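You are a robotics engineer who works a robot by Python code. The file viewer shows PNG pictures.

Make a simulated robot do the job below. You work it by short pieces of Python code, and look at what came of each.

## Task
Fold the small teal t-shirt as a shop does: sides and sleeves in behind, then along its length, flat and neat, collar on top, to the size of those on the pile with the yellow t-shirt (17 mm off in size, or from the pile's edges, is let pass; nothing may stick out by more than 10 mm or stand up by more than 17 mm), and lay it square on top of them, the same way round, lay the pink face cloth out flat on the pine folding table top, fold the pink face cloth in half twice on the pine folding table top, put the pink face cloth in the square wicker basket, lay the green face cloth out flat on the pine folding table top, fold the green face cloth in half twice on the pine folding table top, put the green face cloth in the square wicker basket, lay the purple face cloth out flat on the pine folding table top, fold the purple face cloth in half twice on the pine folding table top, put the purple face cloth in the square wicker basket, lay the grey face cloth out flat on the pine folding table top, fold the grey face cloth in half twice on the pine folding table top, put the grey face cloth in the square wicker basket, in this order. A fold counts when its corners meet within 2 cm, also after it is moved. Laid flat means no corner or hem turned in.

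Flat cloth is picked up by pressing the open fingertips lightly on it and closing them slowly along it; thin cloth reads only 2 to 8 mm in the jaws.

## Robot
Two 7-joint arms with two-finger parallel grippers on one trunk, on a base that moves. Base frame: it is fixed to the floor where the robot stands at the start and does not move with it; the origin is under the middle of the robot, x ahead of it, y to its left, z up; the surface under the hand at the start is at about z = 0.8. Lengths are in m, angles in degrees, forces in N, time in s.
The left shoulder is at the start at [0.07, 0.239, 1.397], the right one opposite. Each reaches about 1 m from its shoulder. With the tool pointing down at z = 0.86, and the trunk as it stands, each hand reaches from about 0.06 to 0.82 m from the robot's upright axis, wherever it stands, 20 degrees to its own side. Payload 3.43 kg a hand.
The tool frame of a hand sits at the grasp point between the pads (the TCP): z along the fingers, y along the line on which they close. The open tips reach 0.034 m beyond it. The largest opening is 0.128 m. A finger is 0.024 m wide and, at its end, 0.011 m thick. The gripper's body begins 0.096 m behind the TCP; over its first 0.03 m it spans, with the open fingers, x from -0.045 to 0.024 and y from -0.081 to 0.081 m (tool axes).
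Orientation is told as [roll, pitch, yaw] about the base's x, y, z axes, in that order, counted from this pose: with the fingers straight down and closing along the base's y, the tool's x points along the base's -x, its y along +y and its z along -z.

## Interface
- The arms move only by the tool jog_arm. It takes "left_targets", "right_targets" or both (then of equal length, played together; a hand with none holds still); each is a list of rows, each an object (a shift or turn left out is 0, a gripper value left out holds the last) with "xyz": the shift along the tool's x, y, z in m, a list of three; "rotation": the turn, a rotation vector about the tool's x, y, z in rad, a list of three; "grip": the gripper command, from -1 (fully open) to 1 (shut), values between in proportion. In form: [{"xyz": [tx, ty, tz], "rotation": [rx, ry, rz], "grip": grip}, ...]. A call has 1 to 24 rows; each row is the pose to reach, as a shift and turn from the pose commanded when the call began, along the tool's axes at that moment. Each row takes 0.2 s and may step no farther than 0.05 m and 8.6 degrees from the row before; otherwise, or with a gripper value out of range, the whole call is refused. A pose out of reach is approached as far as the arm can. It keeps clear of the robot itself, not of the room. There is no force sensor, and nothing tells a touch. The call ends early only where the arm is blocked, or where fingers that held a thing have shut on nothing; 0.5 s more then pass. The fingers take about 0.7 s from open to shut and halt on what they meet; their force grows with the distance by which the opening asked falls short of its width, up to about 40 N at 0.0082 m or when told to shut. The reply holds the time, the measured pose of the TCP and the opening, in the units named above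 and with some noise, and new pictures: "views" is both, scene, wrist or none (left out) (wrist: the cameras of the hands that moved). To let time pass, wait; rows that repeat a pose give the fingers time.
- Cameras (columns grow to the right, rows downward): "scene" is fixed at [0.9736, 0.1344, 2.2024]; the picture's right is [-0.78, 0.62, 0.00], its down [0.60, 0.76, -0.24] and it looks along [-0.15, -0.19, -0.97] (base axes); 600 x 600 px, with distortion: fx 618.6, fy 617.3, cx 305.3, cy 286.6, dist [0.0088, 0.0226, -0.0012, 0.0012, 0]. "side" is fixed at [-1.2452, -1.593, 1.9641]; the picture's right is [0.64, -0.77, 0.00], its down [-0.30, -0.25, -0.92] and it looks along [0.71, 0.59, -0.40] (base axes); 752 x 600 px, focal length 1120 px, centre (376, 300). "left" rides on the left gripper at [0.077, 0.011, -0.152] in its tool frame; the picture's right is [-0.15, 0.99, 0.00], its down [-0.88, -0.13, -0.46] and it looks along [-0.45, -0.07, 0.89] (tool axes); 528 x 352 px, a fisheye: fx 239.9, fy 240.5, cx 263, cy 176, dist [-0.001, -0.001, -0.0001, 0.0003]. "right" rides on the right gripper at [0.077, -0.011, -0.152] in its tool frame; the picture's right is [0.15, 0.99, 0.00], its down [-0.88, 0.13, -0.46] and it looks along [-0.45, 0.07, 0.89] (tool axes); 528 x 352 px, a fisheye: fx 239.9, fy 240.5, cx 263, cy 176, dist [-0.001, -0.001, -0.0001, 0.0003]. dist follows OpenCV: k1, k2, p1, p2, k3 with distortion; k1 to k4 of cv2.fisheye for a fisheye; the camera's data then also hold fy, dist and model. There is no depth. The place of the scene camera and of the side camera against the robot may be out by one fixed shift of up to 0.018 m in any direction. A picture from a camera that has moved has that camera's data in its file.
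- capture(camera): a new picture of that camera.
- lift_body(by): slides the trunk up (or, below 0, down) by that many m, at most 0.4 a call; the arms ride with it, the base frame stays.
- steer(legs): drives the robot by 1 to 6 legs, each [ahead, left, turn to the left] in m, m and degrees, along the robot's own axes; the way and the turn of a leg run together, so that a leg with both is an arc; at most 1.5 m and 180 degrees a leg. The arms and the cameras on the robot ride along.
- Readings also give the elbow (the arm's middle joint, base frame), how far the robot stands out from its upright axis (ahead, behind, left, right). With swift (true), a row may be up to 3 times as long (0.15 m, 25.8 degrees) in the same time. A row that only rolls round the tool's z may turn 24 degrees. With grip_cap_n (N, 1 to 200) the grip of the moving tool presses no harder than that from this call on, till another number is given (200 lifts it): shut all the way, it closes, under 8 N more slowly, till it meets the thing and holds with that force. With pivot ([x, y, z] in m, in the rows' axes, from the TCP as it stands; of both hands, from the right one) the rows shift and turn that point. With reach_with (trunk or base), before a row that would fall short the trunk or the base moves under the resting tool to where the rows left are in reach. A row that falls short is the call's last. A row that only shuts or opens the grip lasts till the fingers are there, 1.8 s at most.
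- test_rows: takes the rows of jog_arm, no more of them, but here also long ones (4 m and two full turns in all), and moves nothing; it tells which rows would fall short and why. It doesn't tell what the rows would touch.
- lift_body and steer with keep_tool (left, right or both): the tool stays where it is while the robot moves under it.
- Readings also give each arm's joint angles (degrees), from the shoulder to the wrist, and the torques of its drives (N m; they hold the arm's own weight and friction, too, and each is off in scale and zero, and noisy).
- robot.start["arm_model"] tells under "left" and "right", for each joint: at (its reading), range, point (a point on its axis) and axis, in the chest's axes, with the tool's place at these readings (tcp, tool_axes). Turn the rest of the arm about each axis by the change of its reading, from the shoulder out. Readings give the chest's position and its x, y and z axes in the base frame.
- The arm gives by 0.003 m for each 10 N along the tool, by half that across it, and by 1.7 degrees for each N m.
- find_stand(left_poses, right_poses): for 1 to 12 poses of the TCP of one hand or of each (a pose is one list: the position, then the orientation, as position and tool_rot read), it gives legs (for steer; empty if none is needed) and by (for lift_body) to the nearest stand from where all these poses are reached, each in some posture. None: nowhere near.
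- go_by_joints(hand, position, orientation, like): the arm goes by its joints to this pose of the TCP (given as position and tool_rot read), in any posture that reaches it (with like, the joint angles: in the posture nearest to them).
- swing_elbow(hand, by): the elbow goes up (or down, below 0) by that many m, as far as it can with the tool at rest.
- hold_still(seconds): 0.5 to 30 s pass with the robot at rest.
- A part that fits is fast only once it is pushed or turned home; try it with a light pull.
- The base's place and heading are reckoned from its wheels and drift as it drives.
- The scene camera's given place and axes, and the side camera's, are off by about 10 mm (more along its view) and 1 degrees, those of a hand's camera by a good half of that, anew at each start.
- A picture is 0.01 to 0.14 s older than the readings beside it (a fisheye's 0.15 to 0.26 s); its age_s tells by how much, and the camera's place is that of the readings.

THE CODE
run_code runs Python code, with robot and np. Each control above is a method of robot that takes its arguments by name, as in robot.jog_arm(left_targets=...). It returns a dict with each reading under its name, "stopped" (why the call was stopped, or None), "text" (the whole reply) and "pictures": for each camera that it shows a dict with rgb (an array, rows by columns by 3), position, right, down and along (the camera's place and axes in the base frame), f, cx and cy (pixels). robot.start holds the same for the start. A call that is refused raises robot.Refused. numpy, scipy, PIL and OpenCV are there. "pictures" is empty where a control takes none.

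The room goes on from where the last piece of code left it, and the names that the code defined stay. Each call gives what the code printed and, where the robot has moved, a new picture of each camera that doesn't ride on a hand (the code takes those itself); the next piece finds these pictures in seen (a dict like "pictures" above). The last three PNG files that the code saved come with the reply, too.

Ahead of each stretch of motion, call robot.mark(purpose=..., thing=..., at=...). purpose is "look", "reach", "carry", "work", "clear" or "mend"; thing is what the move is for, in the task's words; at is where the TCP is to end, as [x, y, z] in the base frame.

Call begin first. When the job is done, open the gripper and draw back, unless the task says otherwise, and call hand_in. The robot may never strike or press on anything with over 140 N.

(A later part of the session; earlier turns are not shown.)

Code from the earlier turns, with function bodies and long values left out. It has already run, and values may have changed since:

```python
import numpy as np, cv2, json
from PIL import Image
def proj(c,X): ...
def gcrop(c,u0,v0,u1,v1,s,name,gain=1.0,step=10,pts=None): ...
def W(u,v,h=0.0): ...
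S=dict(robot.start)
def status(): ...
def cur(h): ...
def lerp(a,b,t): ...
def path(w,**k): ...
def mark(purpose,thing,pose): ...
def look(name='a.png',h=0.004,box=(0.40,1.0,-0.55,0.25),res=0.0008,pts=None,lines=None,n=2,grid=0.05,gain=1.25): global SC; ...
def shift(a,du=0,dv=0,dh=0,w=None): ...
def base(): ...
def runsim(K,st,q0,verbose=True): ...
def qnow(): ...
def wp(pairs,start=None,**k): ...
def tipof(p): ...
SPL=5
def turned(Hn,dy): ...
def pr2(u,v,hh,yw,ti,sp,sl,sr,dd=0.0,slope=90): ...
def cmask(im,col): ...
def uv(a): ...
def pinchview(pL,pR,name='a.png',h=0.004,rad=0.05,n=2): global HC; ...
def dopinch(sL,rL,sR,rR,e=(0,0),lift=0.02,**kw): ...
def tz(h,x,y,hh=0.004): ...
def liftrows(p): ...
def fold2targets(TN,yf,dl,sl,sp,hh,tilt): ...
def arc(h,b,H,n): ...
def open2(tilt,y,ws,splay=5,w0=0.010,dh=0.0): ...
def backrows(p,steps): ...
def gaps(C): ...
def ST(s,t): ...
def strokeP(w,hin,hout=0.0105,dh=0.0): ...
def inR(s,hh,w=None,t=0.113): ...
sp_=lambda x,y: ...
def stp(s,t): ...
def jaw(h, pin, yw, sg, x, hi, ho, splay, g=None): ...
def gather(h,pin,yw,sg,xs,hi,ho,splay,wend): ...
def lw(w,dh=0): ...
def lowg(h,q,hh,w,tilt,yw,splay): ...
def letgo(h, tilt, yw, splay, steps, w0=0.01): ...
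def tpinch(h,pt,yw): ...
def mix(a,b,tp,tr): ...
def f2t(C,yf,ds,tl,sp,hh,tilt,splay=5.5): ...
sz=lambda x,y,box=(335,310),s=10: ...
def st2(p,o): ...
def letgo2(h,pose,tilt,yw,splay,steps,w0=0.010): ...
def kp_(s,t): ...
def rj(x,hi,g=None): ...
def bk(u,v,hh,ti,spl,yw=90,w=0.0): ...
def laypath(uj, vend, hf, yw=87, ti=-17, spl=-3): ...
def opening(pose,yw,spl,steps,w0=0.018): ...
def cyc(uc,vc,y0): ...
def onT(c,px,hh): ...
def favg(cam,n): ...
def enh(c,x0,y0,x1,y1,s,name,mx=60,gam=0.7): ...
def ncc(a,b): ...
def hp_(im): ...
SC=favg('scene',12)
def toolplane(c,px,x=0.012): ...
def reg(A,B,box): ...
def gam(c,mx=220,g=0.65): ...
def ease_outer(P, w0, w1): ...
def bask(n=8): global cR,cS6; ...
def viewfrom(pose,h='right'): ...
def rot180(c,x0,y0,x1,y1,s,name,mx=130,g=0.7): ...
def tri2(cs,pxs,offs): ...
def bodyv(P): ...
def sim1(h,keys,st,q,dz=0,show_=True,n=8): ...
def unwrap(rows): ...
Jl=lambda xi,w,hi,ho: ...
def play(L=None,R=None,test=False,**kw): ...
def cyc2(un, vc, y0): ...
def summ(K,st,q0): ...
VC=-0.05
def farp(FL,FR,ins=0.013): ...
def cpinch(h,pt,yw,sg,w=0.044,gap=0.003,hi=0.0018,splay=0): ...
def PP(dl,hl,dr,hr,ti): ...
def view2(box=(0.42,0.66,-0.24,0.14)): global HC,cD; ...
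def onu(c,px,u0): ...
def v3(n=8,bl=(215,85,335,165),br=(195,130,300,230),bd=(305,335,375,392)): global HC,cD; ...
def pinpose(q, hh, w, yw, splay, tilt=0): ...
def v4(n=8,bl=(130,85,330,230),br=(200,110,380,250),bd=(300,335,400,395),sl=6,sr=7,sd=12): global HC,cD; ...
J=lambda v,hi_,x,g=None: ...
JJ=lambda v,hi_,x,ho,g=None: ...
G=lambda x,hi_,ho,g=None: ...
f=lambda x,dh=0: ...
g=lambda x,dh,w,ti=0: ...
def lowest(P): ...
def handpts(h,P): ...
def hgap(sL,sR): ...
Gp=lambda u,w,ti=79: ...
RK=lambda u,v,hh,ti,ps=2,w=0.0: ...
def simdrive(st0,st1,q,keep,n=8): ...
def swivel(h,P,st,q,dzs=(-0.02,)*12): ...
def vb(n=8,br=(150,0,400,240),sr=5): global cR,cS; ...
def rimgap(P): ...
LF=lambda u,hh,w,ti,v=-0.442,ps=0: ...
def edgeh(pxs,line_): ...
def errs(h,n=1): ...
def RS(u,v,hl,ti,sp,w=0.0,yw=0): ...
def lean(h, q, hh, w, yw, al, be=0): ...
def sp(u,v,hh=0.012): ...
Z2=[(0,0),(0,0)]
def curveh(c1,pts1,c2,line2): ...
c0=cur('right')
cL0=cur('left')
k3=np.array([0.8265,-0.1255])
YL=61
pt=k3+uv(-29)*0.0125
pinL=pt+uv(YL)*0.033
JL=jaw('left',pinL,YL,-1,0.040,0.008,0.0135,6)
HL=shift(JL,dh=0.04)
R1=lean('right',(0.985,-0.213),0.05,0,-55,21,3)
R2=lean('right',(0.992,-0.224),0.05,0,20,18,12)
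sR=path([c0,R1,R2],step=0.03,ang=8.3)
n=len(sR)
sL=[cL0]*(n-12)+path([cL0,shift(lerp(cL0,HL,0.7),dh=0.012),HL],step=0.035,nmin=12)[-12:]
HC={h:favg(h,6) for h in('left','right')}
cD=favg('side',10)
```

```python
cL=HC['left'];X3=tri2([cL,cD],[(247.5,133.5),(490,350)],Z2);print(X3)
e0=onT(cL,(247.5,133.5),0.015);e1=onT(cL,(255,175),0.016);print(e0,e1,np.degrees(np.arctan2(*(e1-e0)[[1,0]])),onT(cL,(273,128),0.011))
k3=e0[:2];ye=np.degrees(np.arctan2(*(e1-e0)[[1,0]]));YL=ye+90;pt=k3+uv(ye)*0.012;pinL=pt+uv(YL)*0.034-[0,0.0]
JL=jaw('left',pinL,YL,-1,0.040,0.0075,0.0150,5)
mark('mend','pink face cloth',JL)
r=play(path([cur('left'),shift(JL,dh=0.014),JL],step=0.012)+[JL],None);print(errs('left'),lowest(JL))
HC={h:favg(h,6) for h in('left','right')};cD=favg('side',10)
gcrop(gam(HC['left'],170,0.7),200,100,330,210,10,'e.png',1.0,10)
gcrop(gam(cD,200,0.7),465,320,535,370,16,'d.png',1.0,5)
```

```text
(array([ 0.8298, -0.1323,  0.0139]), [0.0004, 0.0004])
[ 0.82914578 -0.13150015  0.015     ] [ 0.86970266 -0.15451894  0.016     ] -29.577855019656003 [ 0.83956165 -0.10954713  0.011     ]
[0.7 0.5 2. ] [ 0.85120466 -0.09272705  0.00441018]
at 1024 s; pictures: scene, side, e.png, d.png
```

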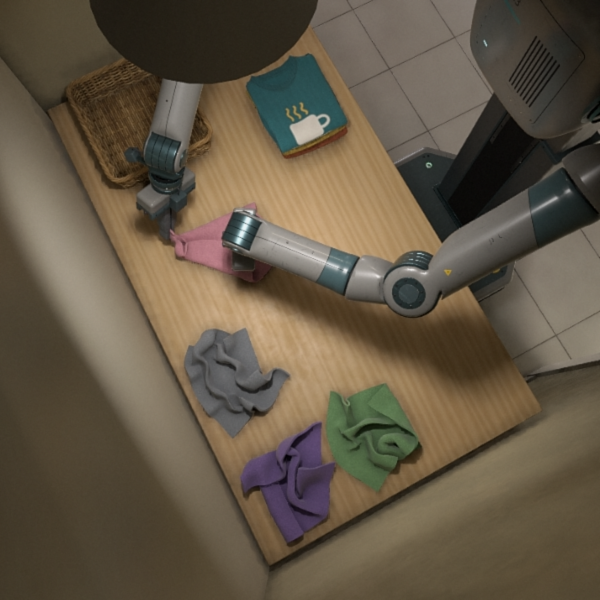

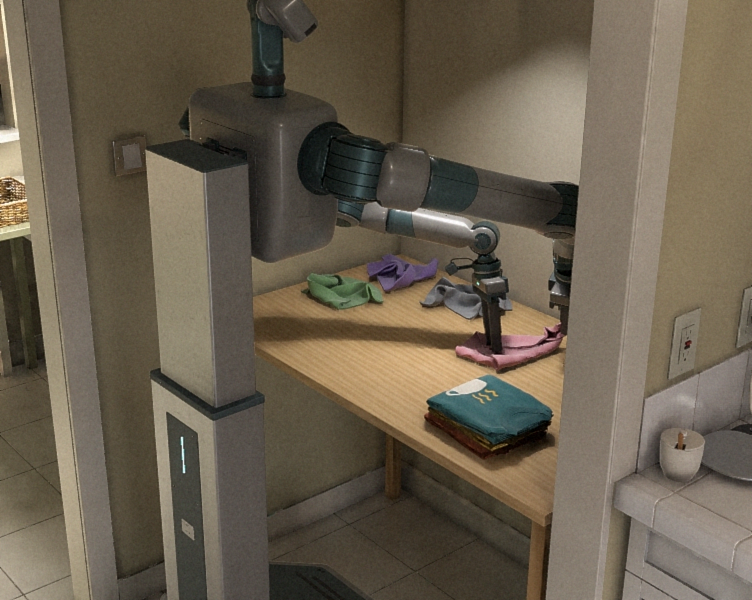

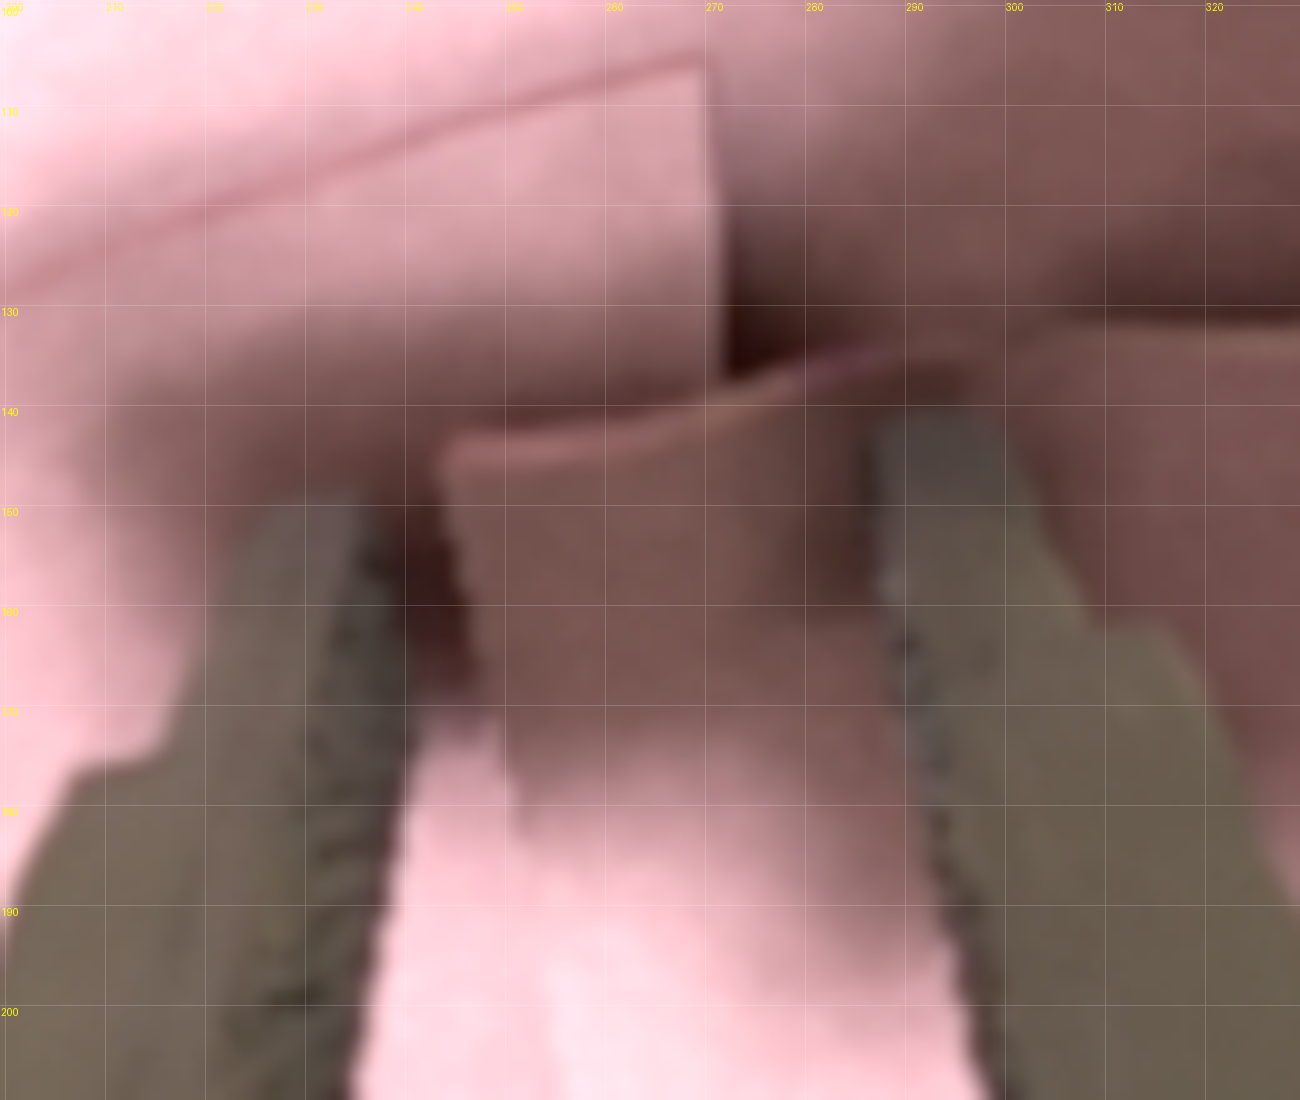

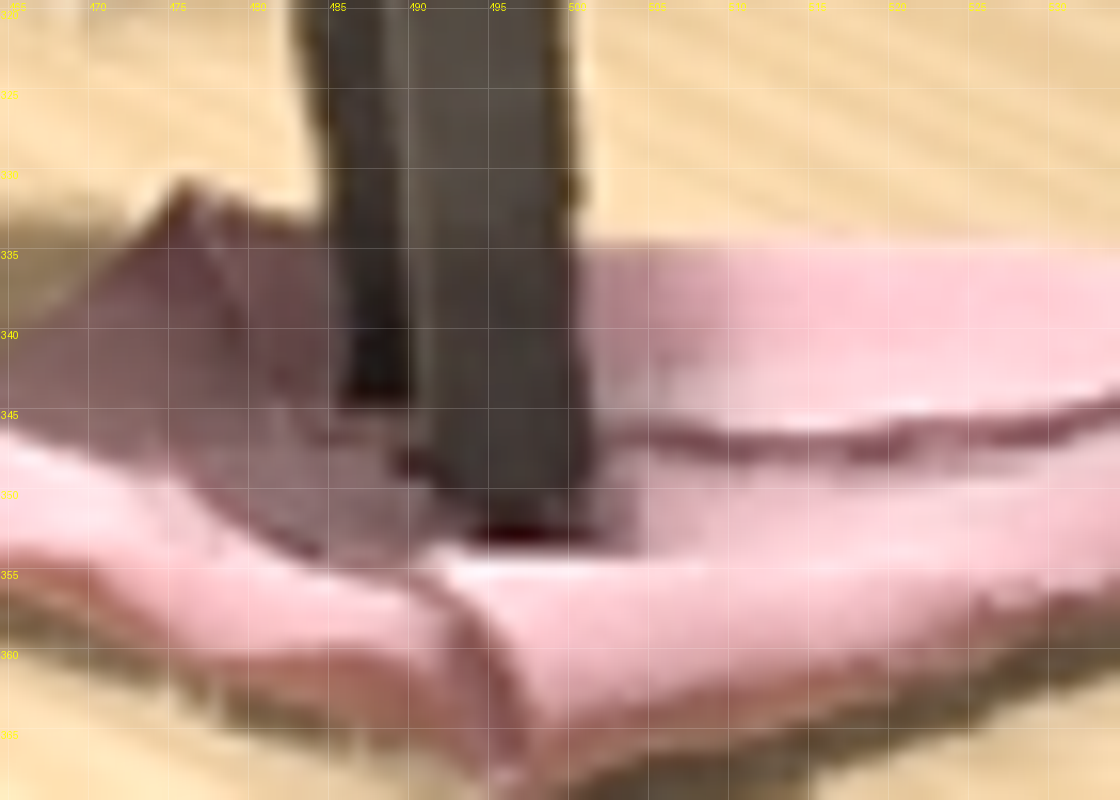

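```python
s1=[jaw('left',pinL,YL,-1,x,0.0075,ho,5) for x,ho in((0.0365,0.0125),(0.033,0.0115),(0.029,0.0112),(0.025,0.011))]
r=play(s1,None,grip_cap_n=20);print(S['left_width'],errs('left'))
HC={h:favg(h,6) for h in('left','right')};cD=favg('side',10)
gcrop(gam(HC['left'],170,0.7),200,100,330,210,10,'e.png',1.0,10)
gcrop(gam(cD,200,0.7),465,320,535,370,16,'d.png',1.0,5)
```

```text
0.0244 [ 0.1 -0.9  1.6]
at 1025 s; pictures: scene, side, e.png, d.png
```

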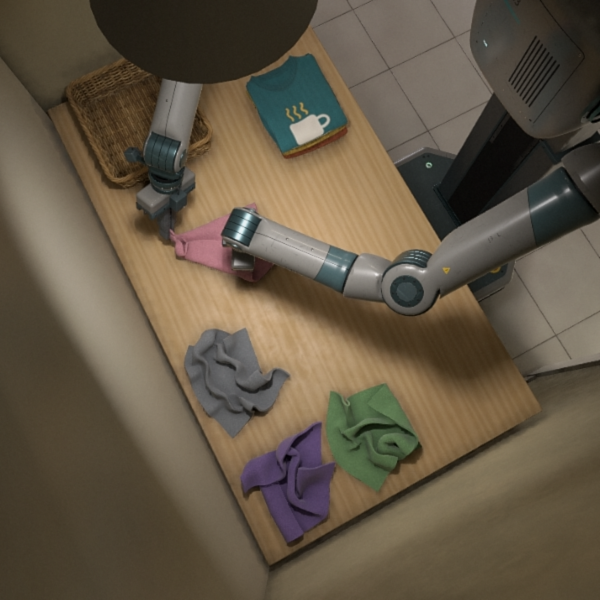

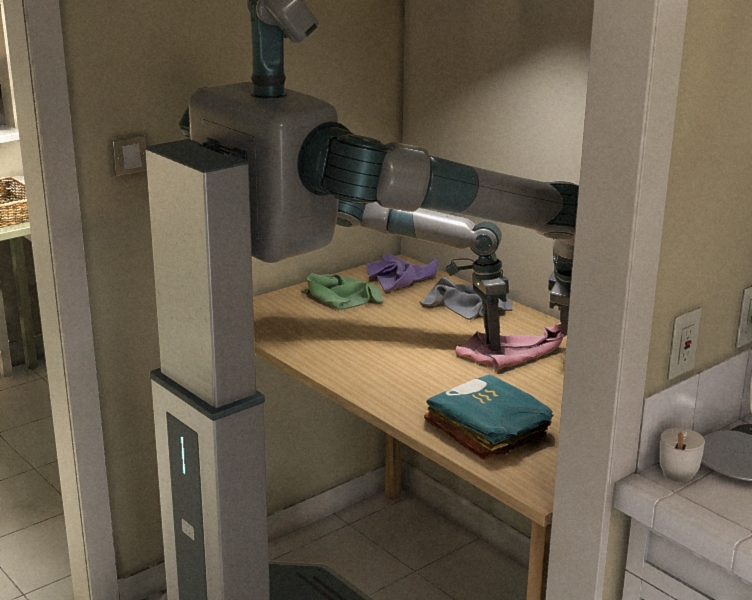

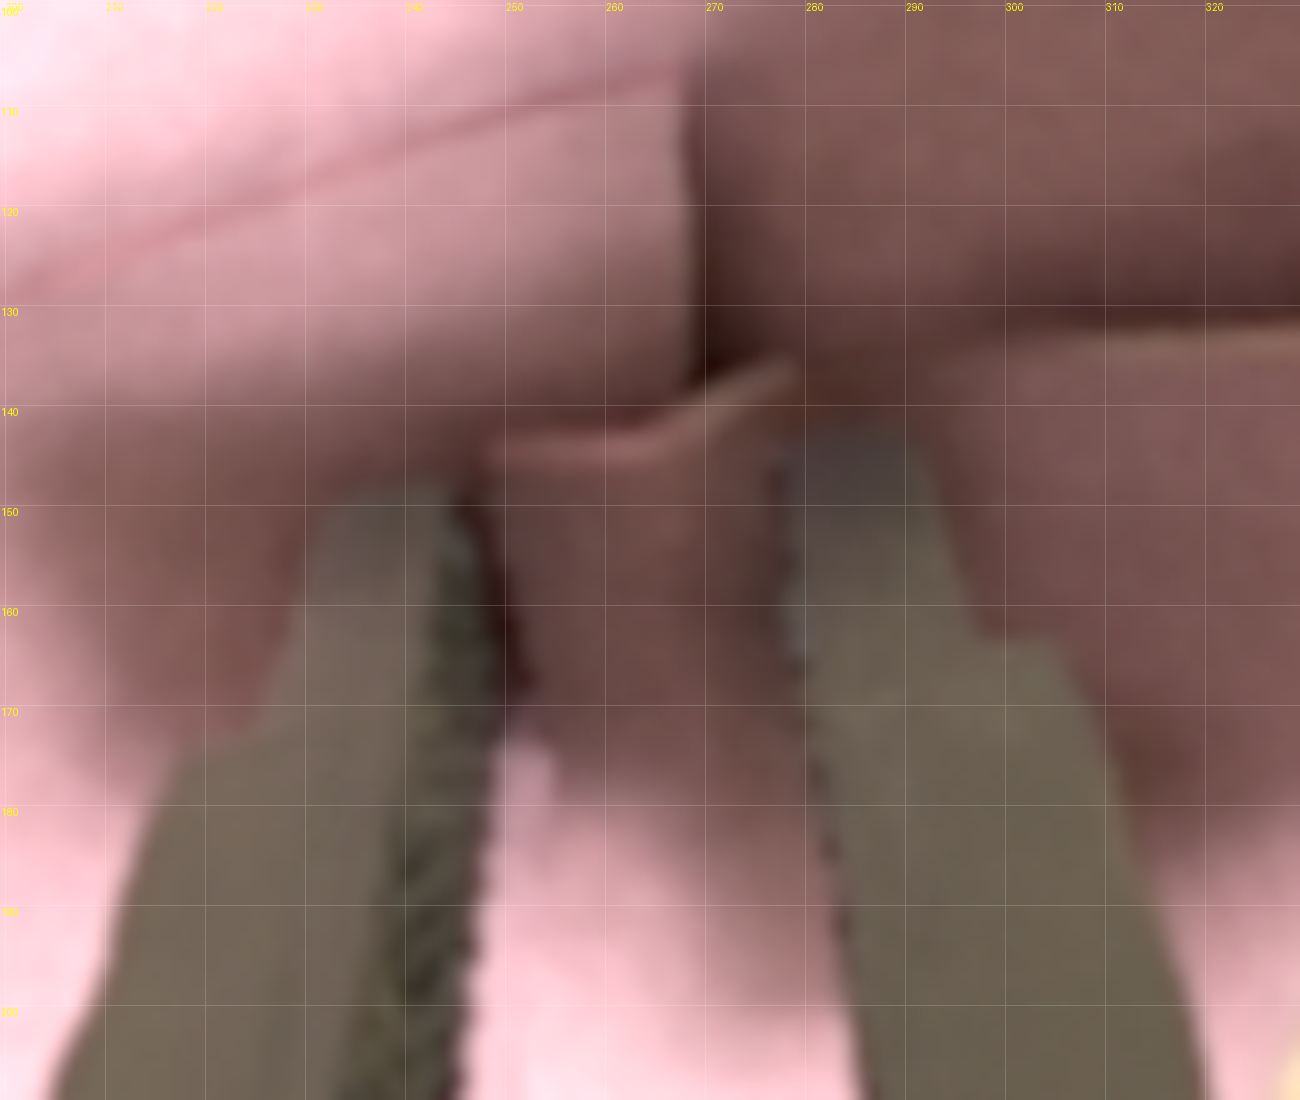

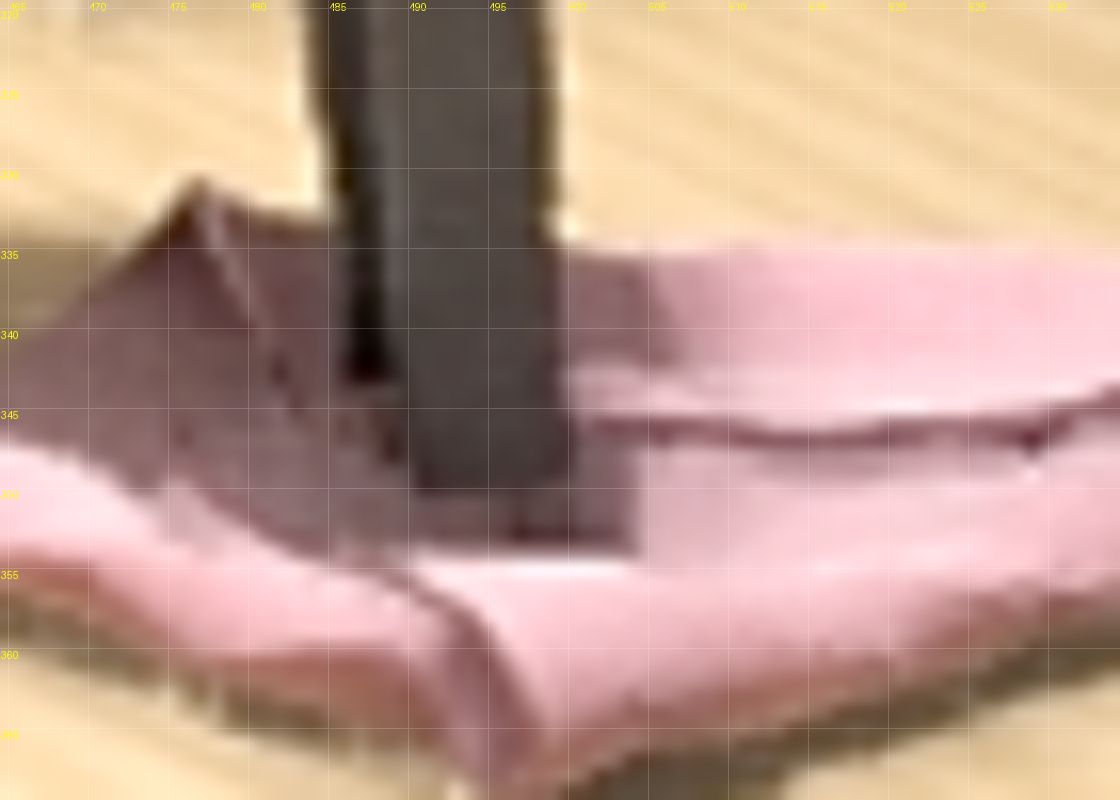

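```python
xs_=np.array([0.025,0.021,0.017,0.013]);st,rows=gather('left',pinL,YL,-1,xs_,0.008,0.008+xs_*np.array([.14,.22,.23,.22]),5,0.005)
rows=rows+[shift(rows[-1],dh=0.004),shift(rows[-1],dh=0.015),shift(rows[-1],dh=0.03)]
r=play(rows,None,grip_cap_n=20);print(S['left_width'],errs('left'),r['stopped'])
HC={h:favg(h,6) for h in('left','right')};cD=favg('side',10)
gcrop(gam(HC['left'],170,0.7),170,70,360,230,7,'e.png',1.0,10)
gcrop(gam(cD,200,0.7),450,310,550,375,12,'d.png',1.0,5)
```

```text
0.0046 [ 0.8  1.  -0.3] None
at 1027 s; pictures: scene, side, e.png, d.png
```

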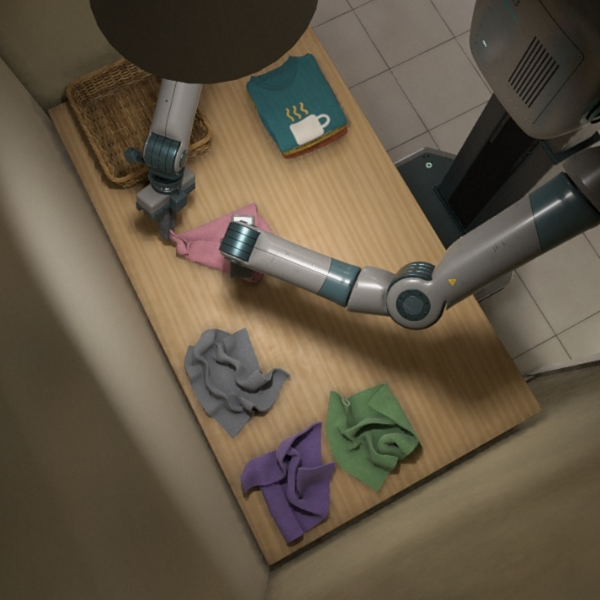

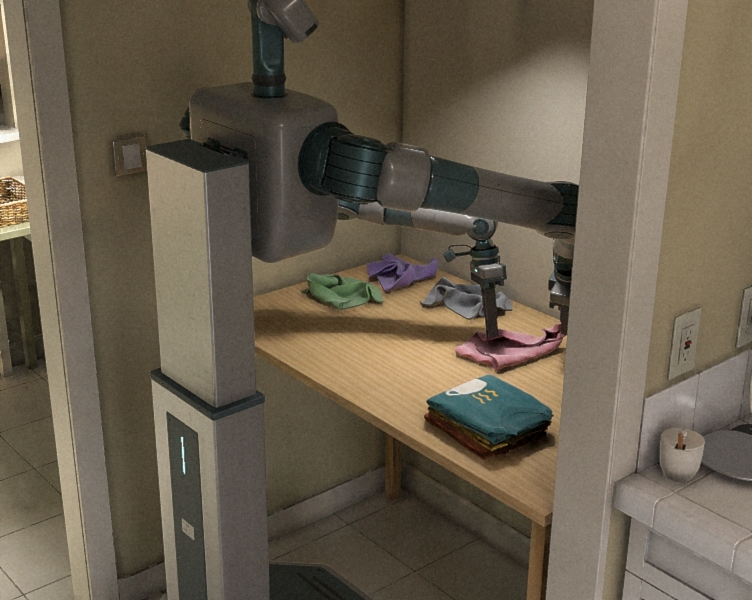

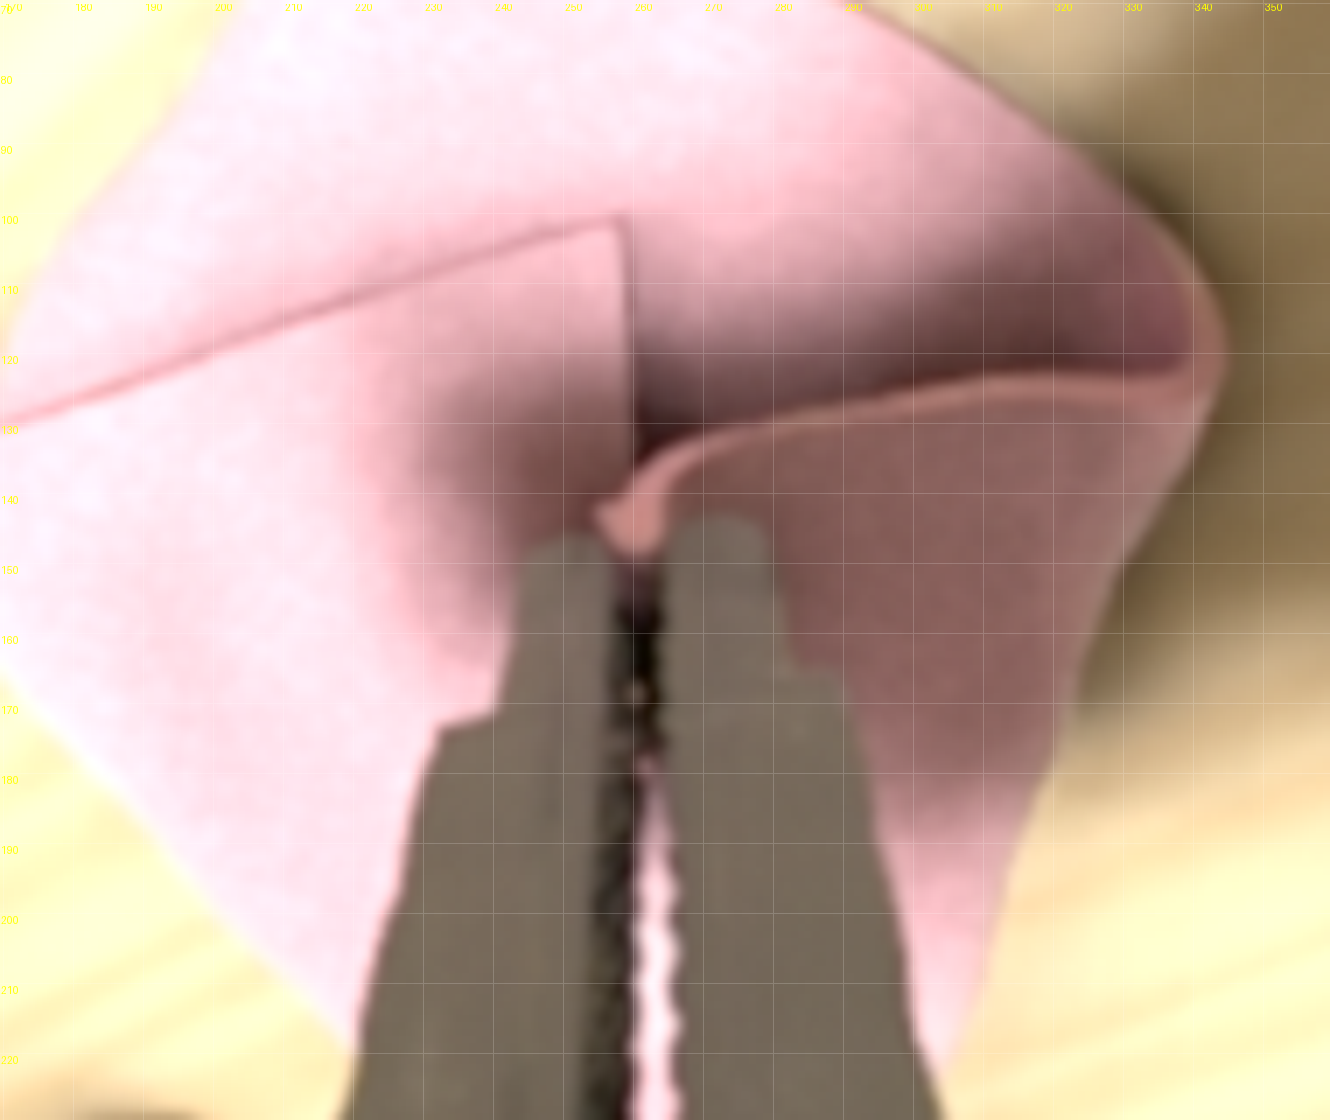

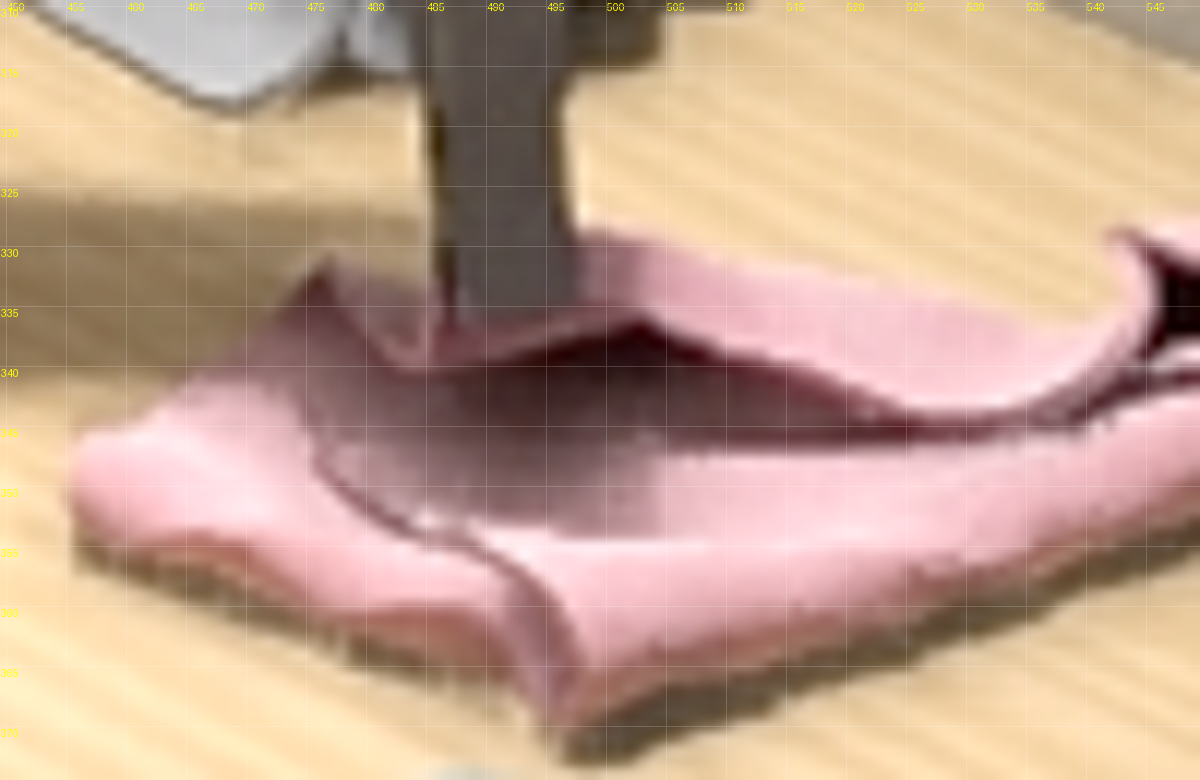

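```python
print(VC,SPL)
cL0,cR0=cur('left'),cur('right');print(tipof(cL0),tipof(cR0))
K1_=(lean('left',(0.835,-0.06),0.13,0,45,12,-4),lean('right',(0.955,-0.215),0.13,0,22,18,11))
K2_=pr2(0.85,-0.085,0.25,14,16,0.212,4,10)
K3_=pr2(0.835,VC,0.30,0,16,0.220,4,8)
DU=0.128
LK=[pr2(u+DU,VC,hh,0,ti,0.226,4,6) for u,hh,ti in((0.745,0.285,18),(0.735,0.245,20),(0.695,0.198,23),(0.648,0.152,26),(0.598,0.102,28),(0.530,0.038,30),(0.490,0.016,30))]
runsim([('c',(cL0,cR0)),('1',K1_),('2',K2_),('3',K3_)]+[('l%d'%i,k) for i,k in enumerate(LK)],base(),qnow())
sL,sR=wp([K1_,K2_,K3_],step=0.03);print(len(sL),hgap(sL,sR).min(),[round(float(np.linalg.norm(tipof(a)-tipof(b))),3) for a,b in zip(sL,sR)])
```

```text
-0.05 5
[ 0.85516083 -0.10997505  0.03855   ] [ 0.992 -0.224  0.05 ]
c      | l el [0.64 0.2  0.36] q [54, 5, -73, 61, 63, -74, 21]  | r el [ 0.67 -0.44  0.48] q [74, 25, -112, 62, 87, -37, -69]  gap 0.114
1      | l el [0.65 0.27 0.4 ] q [60, 15, -80, 92, 51, -85, 28]  | r el [ 0.67 -0.48  0.55] q [84, 31, -115, 82, 78, -42, -54]  gap 0.134
2      | l el [0.67 0.35 0.49] q [73, 25, -82, 109, 59, -93, 4]  | r el [ 0.65 -0.52  0.62] q [95, 38, -112, 102, 83, -53, -38]  gap 0.162
3      | l el [0.65 0.4  0.52] q [77, 33, -80, 111, 67, -89, -15]  | r el [ 0.66 -0.5   0.66] q [101, 35, -112, 113, 77, -62, -8]  gap 0.164
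l0     | l el [0.65 0.39 0.52] q [77, 32, -81, 105, 64, -86, -19]  | r el [ 0.67 -0.49  0.65] q [99, 32, -113, 107, 75, -61, -11]  gap 0.165
l1     | l el [0.65 0.4  0.49] q [73, 32, -83, 108, 58, -83, -16]  | r el [ 0.67 -0.49  0.62] q [96, 32, -114, 109, 67, -59, -5]  gap 0.165
l2     | l el [0.63 0.41 0.46] q [67, 34, -86, 115, 47, -82, -10]  | r el [ 0.67 -0.49  0.59] q [90, 33, -117, 116, 52, -61, 7]  gap 0.165
l3     | l el [0.6  0.41 0.42] q [61, 35, -90, 121, 36, -82, -3]  | r el [ 0.66 -0.5   0.54] q [83, 33, -119, 122, 37, -66, 16]  gap 0.165
l4     | l el [0.58 0.42 0.38] q [54, 36, -94, 124, 23, -83, 2]  | r el [ 0.65 -0.49  0.48] q [74, 33, -121, 125, 24, -71, 23]  gap 0.165
l5     | l el [0.54 0.41 0.33] q [44, 35, -100, 125, 8, -84, 8]  | r el [ 0.62 -0.48  0.41] q [63, 31, -125, 126, 9, -78, 30]  gap 0.165
l6     | l el [0.51 0.41 0.31] q [40, 35, -103, 125, 2, -85, 10]  | r el [ 0.61 -0.48  0.38] q [58, 30, -127, 126, 3, -81, 32]  gap 0.165
12 0.071 [0.18, 0.185, 0.189, 0.193, 0.195, 0.198, 0.201, 0.205, 0.209, 0.213, 0.217, 0.22]
at 1027 s; pictures: none, as the robot has not moved
```

```python
mark('mend','pink face cloth',K3_[1])
r=play(sL,sR,grip_cap_n=20);status()
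HC={h:favg(h,2) for h in('left','right')};cD=favg('side',3)
Image.fromarray(np.vstack([gam(HC[h],230,0.8)['rgb'] for h in('left','right')])).resize((1056,1408),Image.BICUBIC).save('h.png')
gcrop(gam(cD,220,0.8),390,170,570,370,6,'d.png',1.0,10)
```

```text
left tcp [0.8261 0.0641 0.3326] err [ 0.4  1.8 -0. ] ori [-89.8  -4.  -16. ] w 0.0046 elbow [0.65 0.4  0.52] q [77, 33, -79, 111, 67, -90, -15]
right tcp [ 0.8257 -0.1637  0.3331] err [-0.1  1.   0.7] ori [ 90.2   8.2 -15.8] w 0.0032 elbow [ 0.65 -0.5   0.66] q [102, 35, -112, 113, 78, -61, -8]
t 1030.2 stopped None chest z 1.397
at 1034 s; pictures: scene, side, h.png, d.png
```

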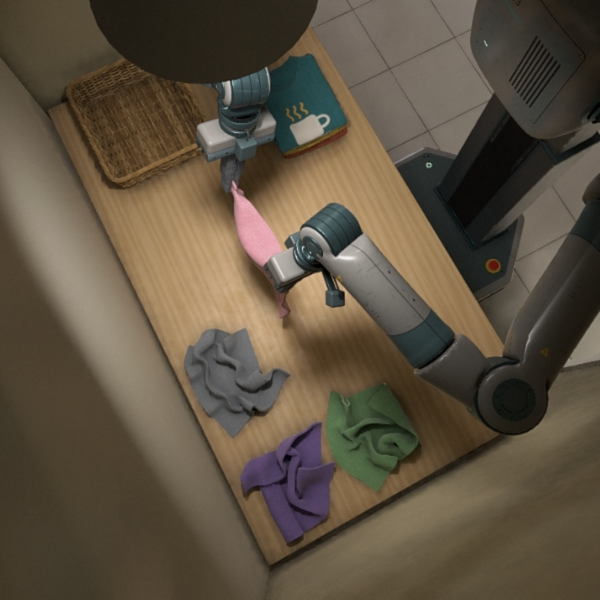

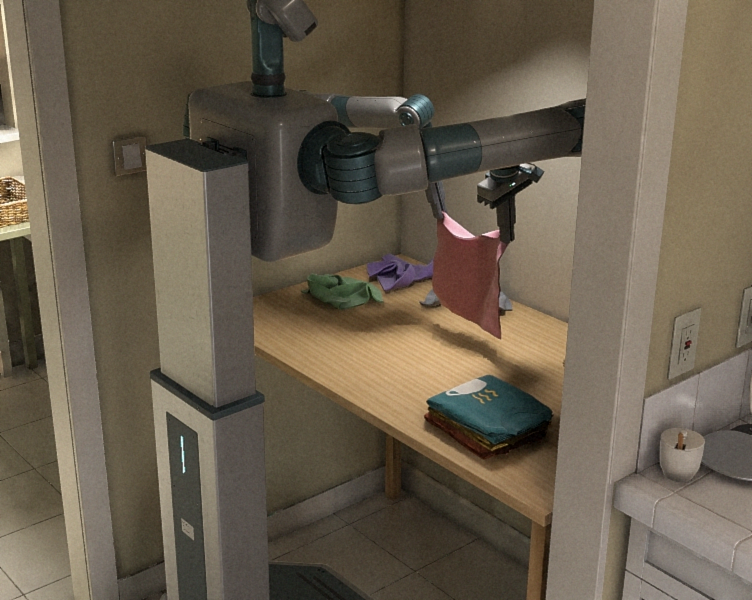

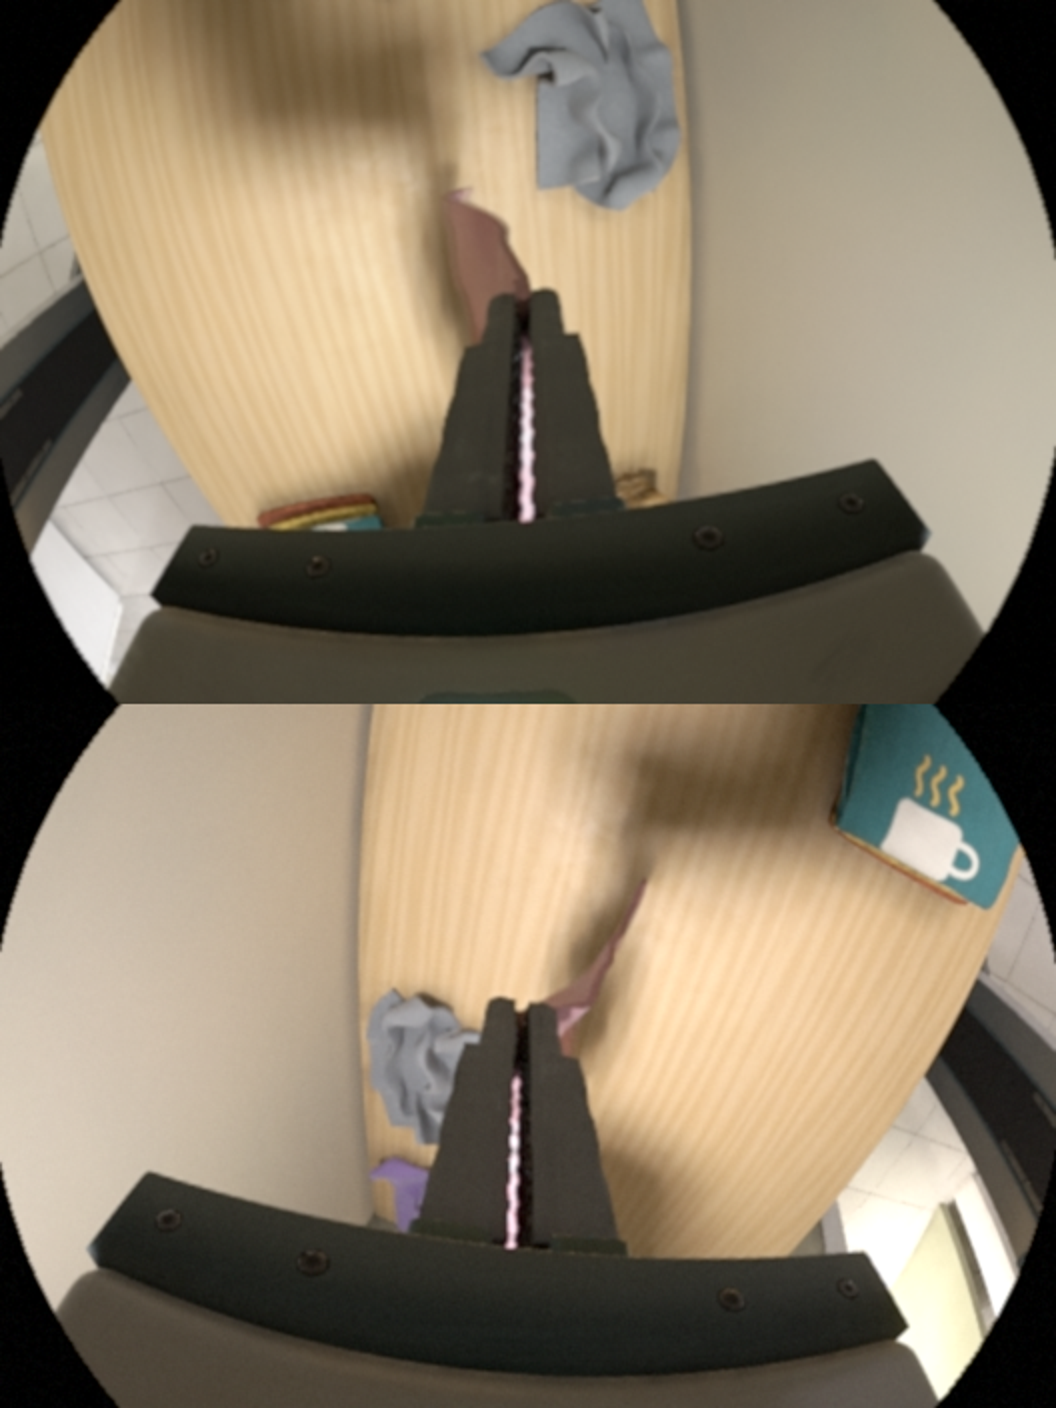

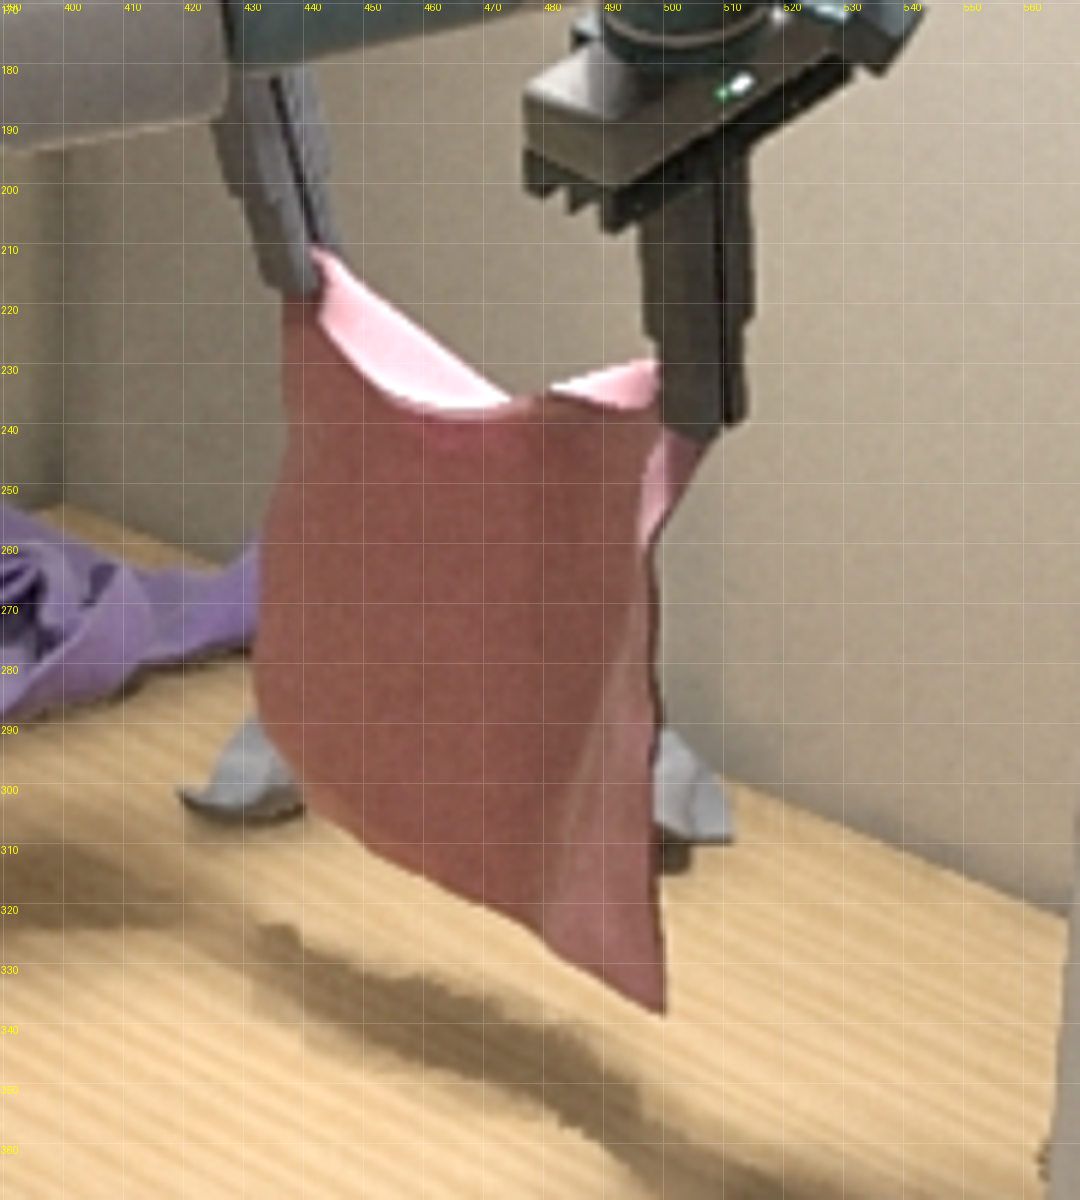

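```python
LK=[pr2(u+DU,VC,hh,0,ti,0.232,3,4) for u,hh,ti in((0.742,0.285,18),(0.735,0.245,20),(0.695,0.198,23),(0.648,0.152,26),(0.598,0.102,28),(0.530,0.038,30),(0.490,0.016,30))]
sL,sR=wp(LK,step=0.028);print(len(sL))
mark('work','pink face cloth',LK[-1][1])
r=play(sL,sR);status()
look('a.png',h=0.004,box=(0.54,0.96,-0.26,0.16),res=0.0004,n=6,grid=0.02)
cD=favg('side',6);gcrop(gam(cD,220,0.8),350,290,540,400,6,'d.png',1.0,10)
```

```text
16
left tcp [0.6005 0.0686 0.0457] err [-0.5  0.9  0.3] ori [-89.8  -3.  -30. ] w 0.0046 elbow [0.51 0.41 0.31] q [41, 35, -103, 126, 2, -86, 10]
right tcp [ 0.6007 -0.1678  0.0456] err [-0.3  0.6  0.2] ori [ 90.    3.9 -29.8] w 0.0032 elbow [ 0.6  -0.47  0.38] q [58, 30, -126, 126, 5, -84, 31]
t 1038.2 stopped None chest z 1.3954
at 1038 s; pictures: scene, side, a.png, d.png
```

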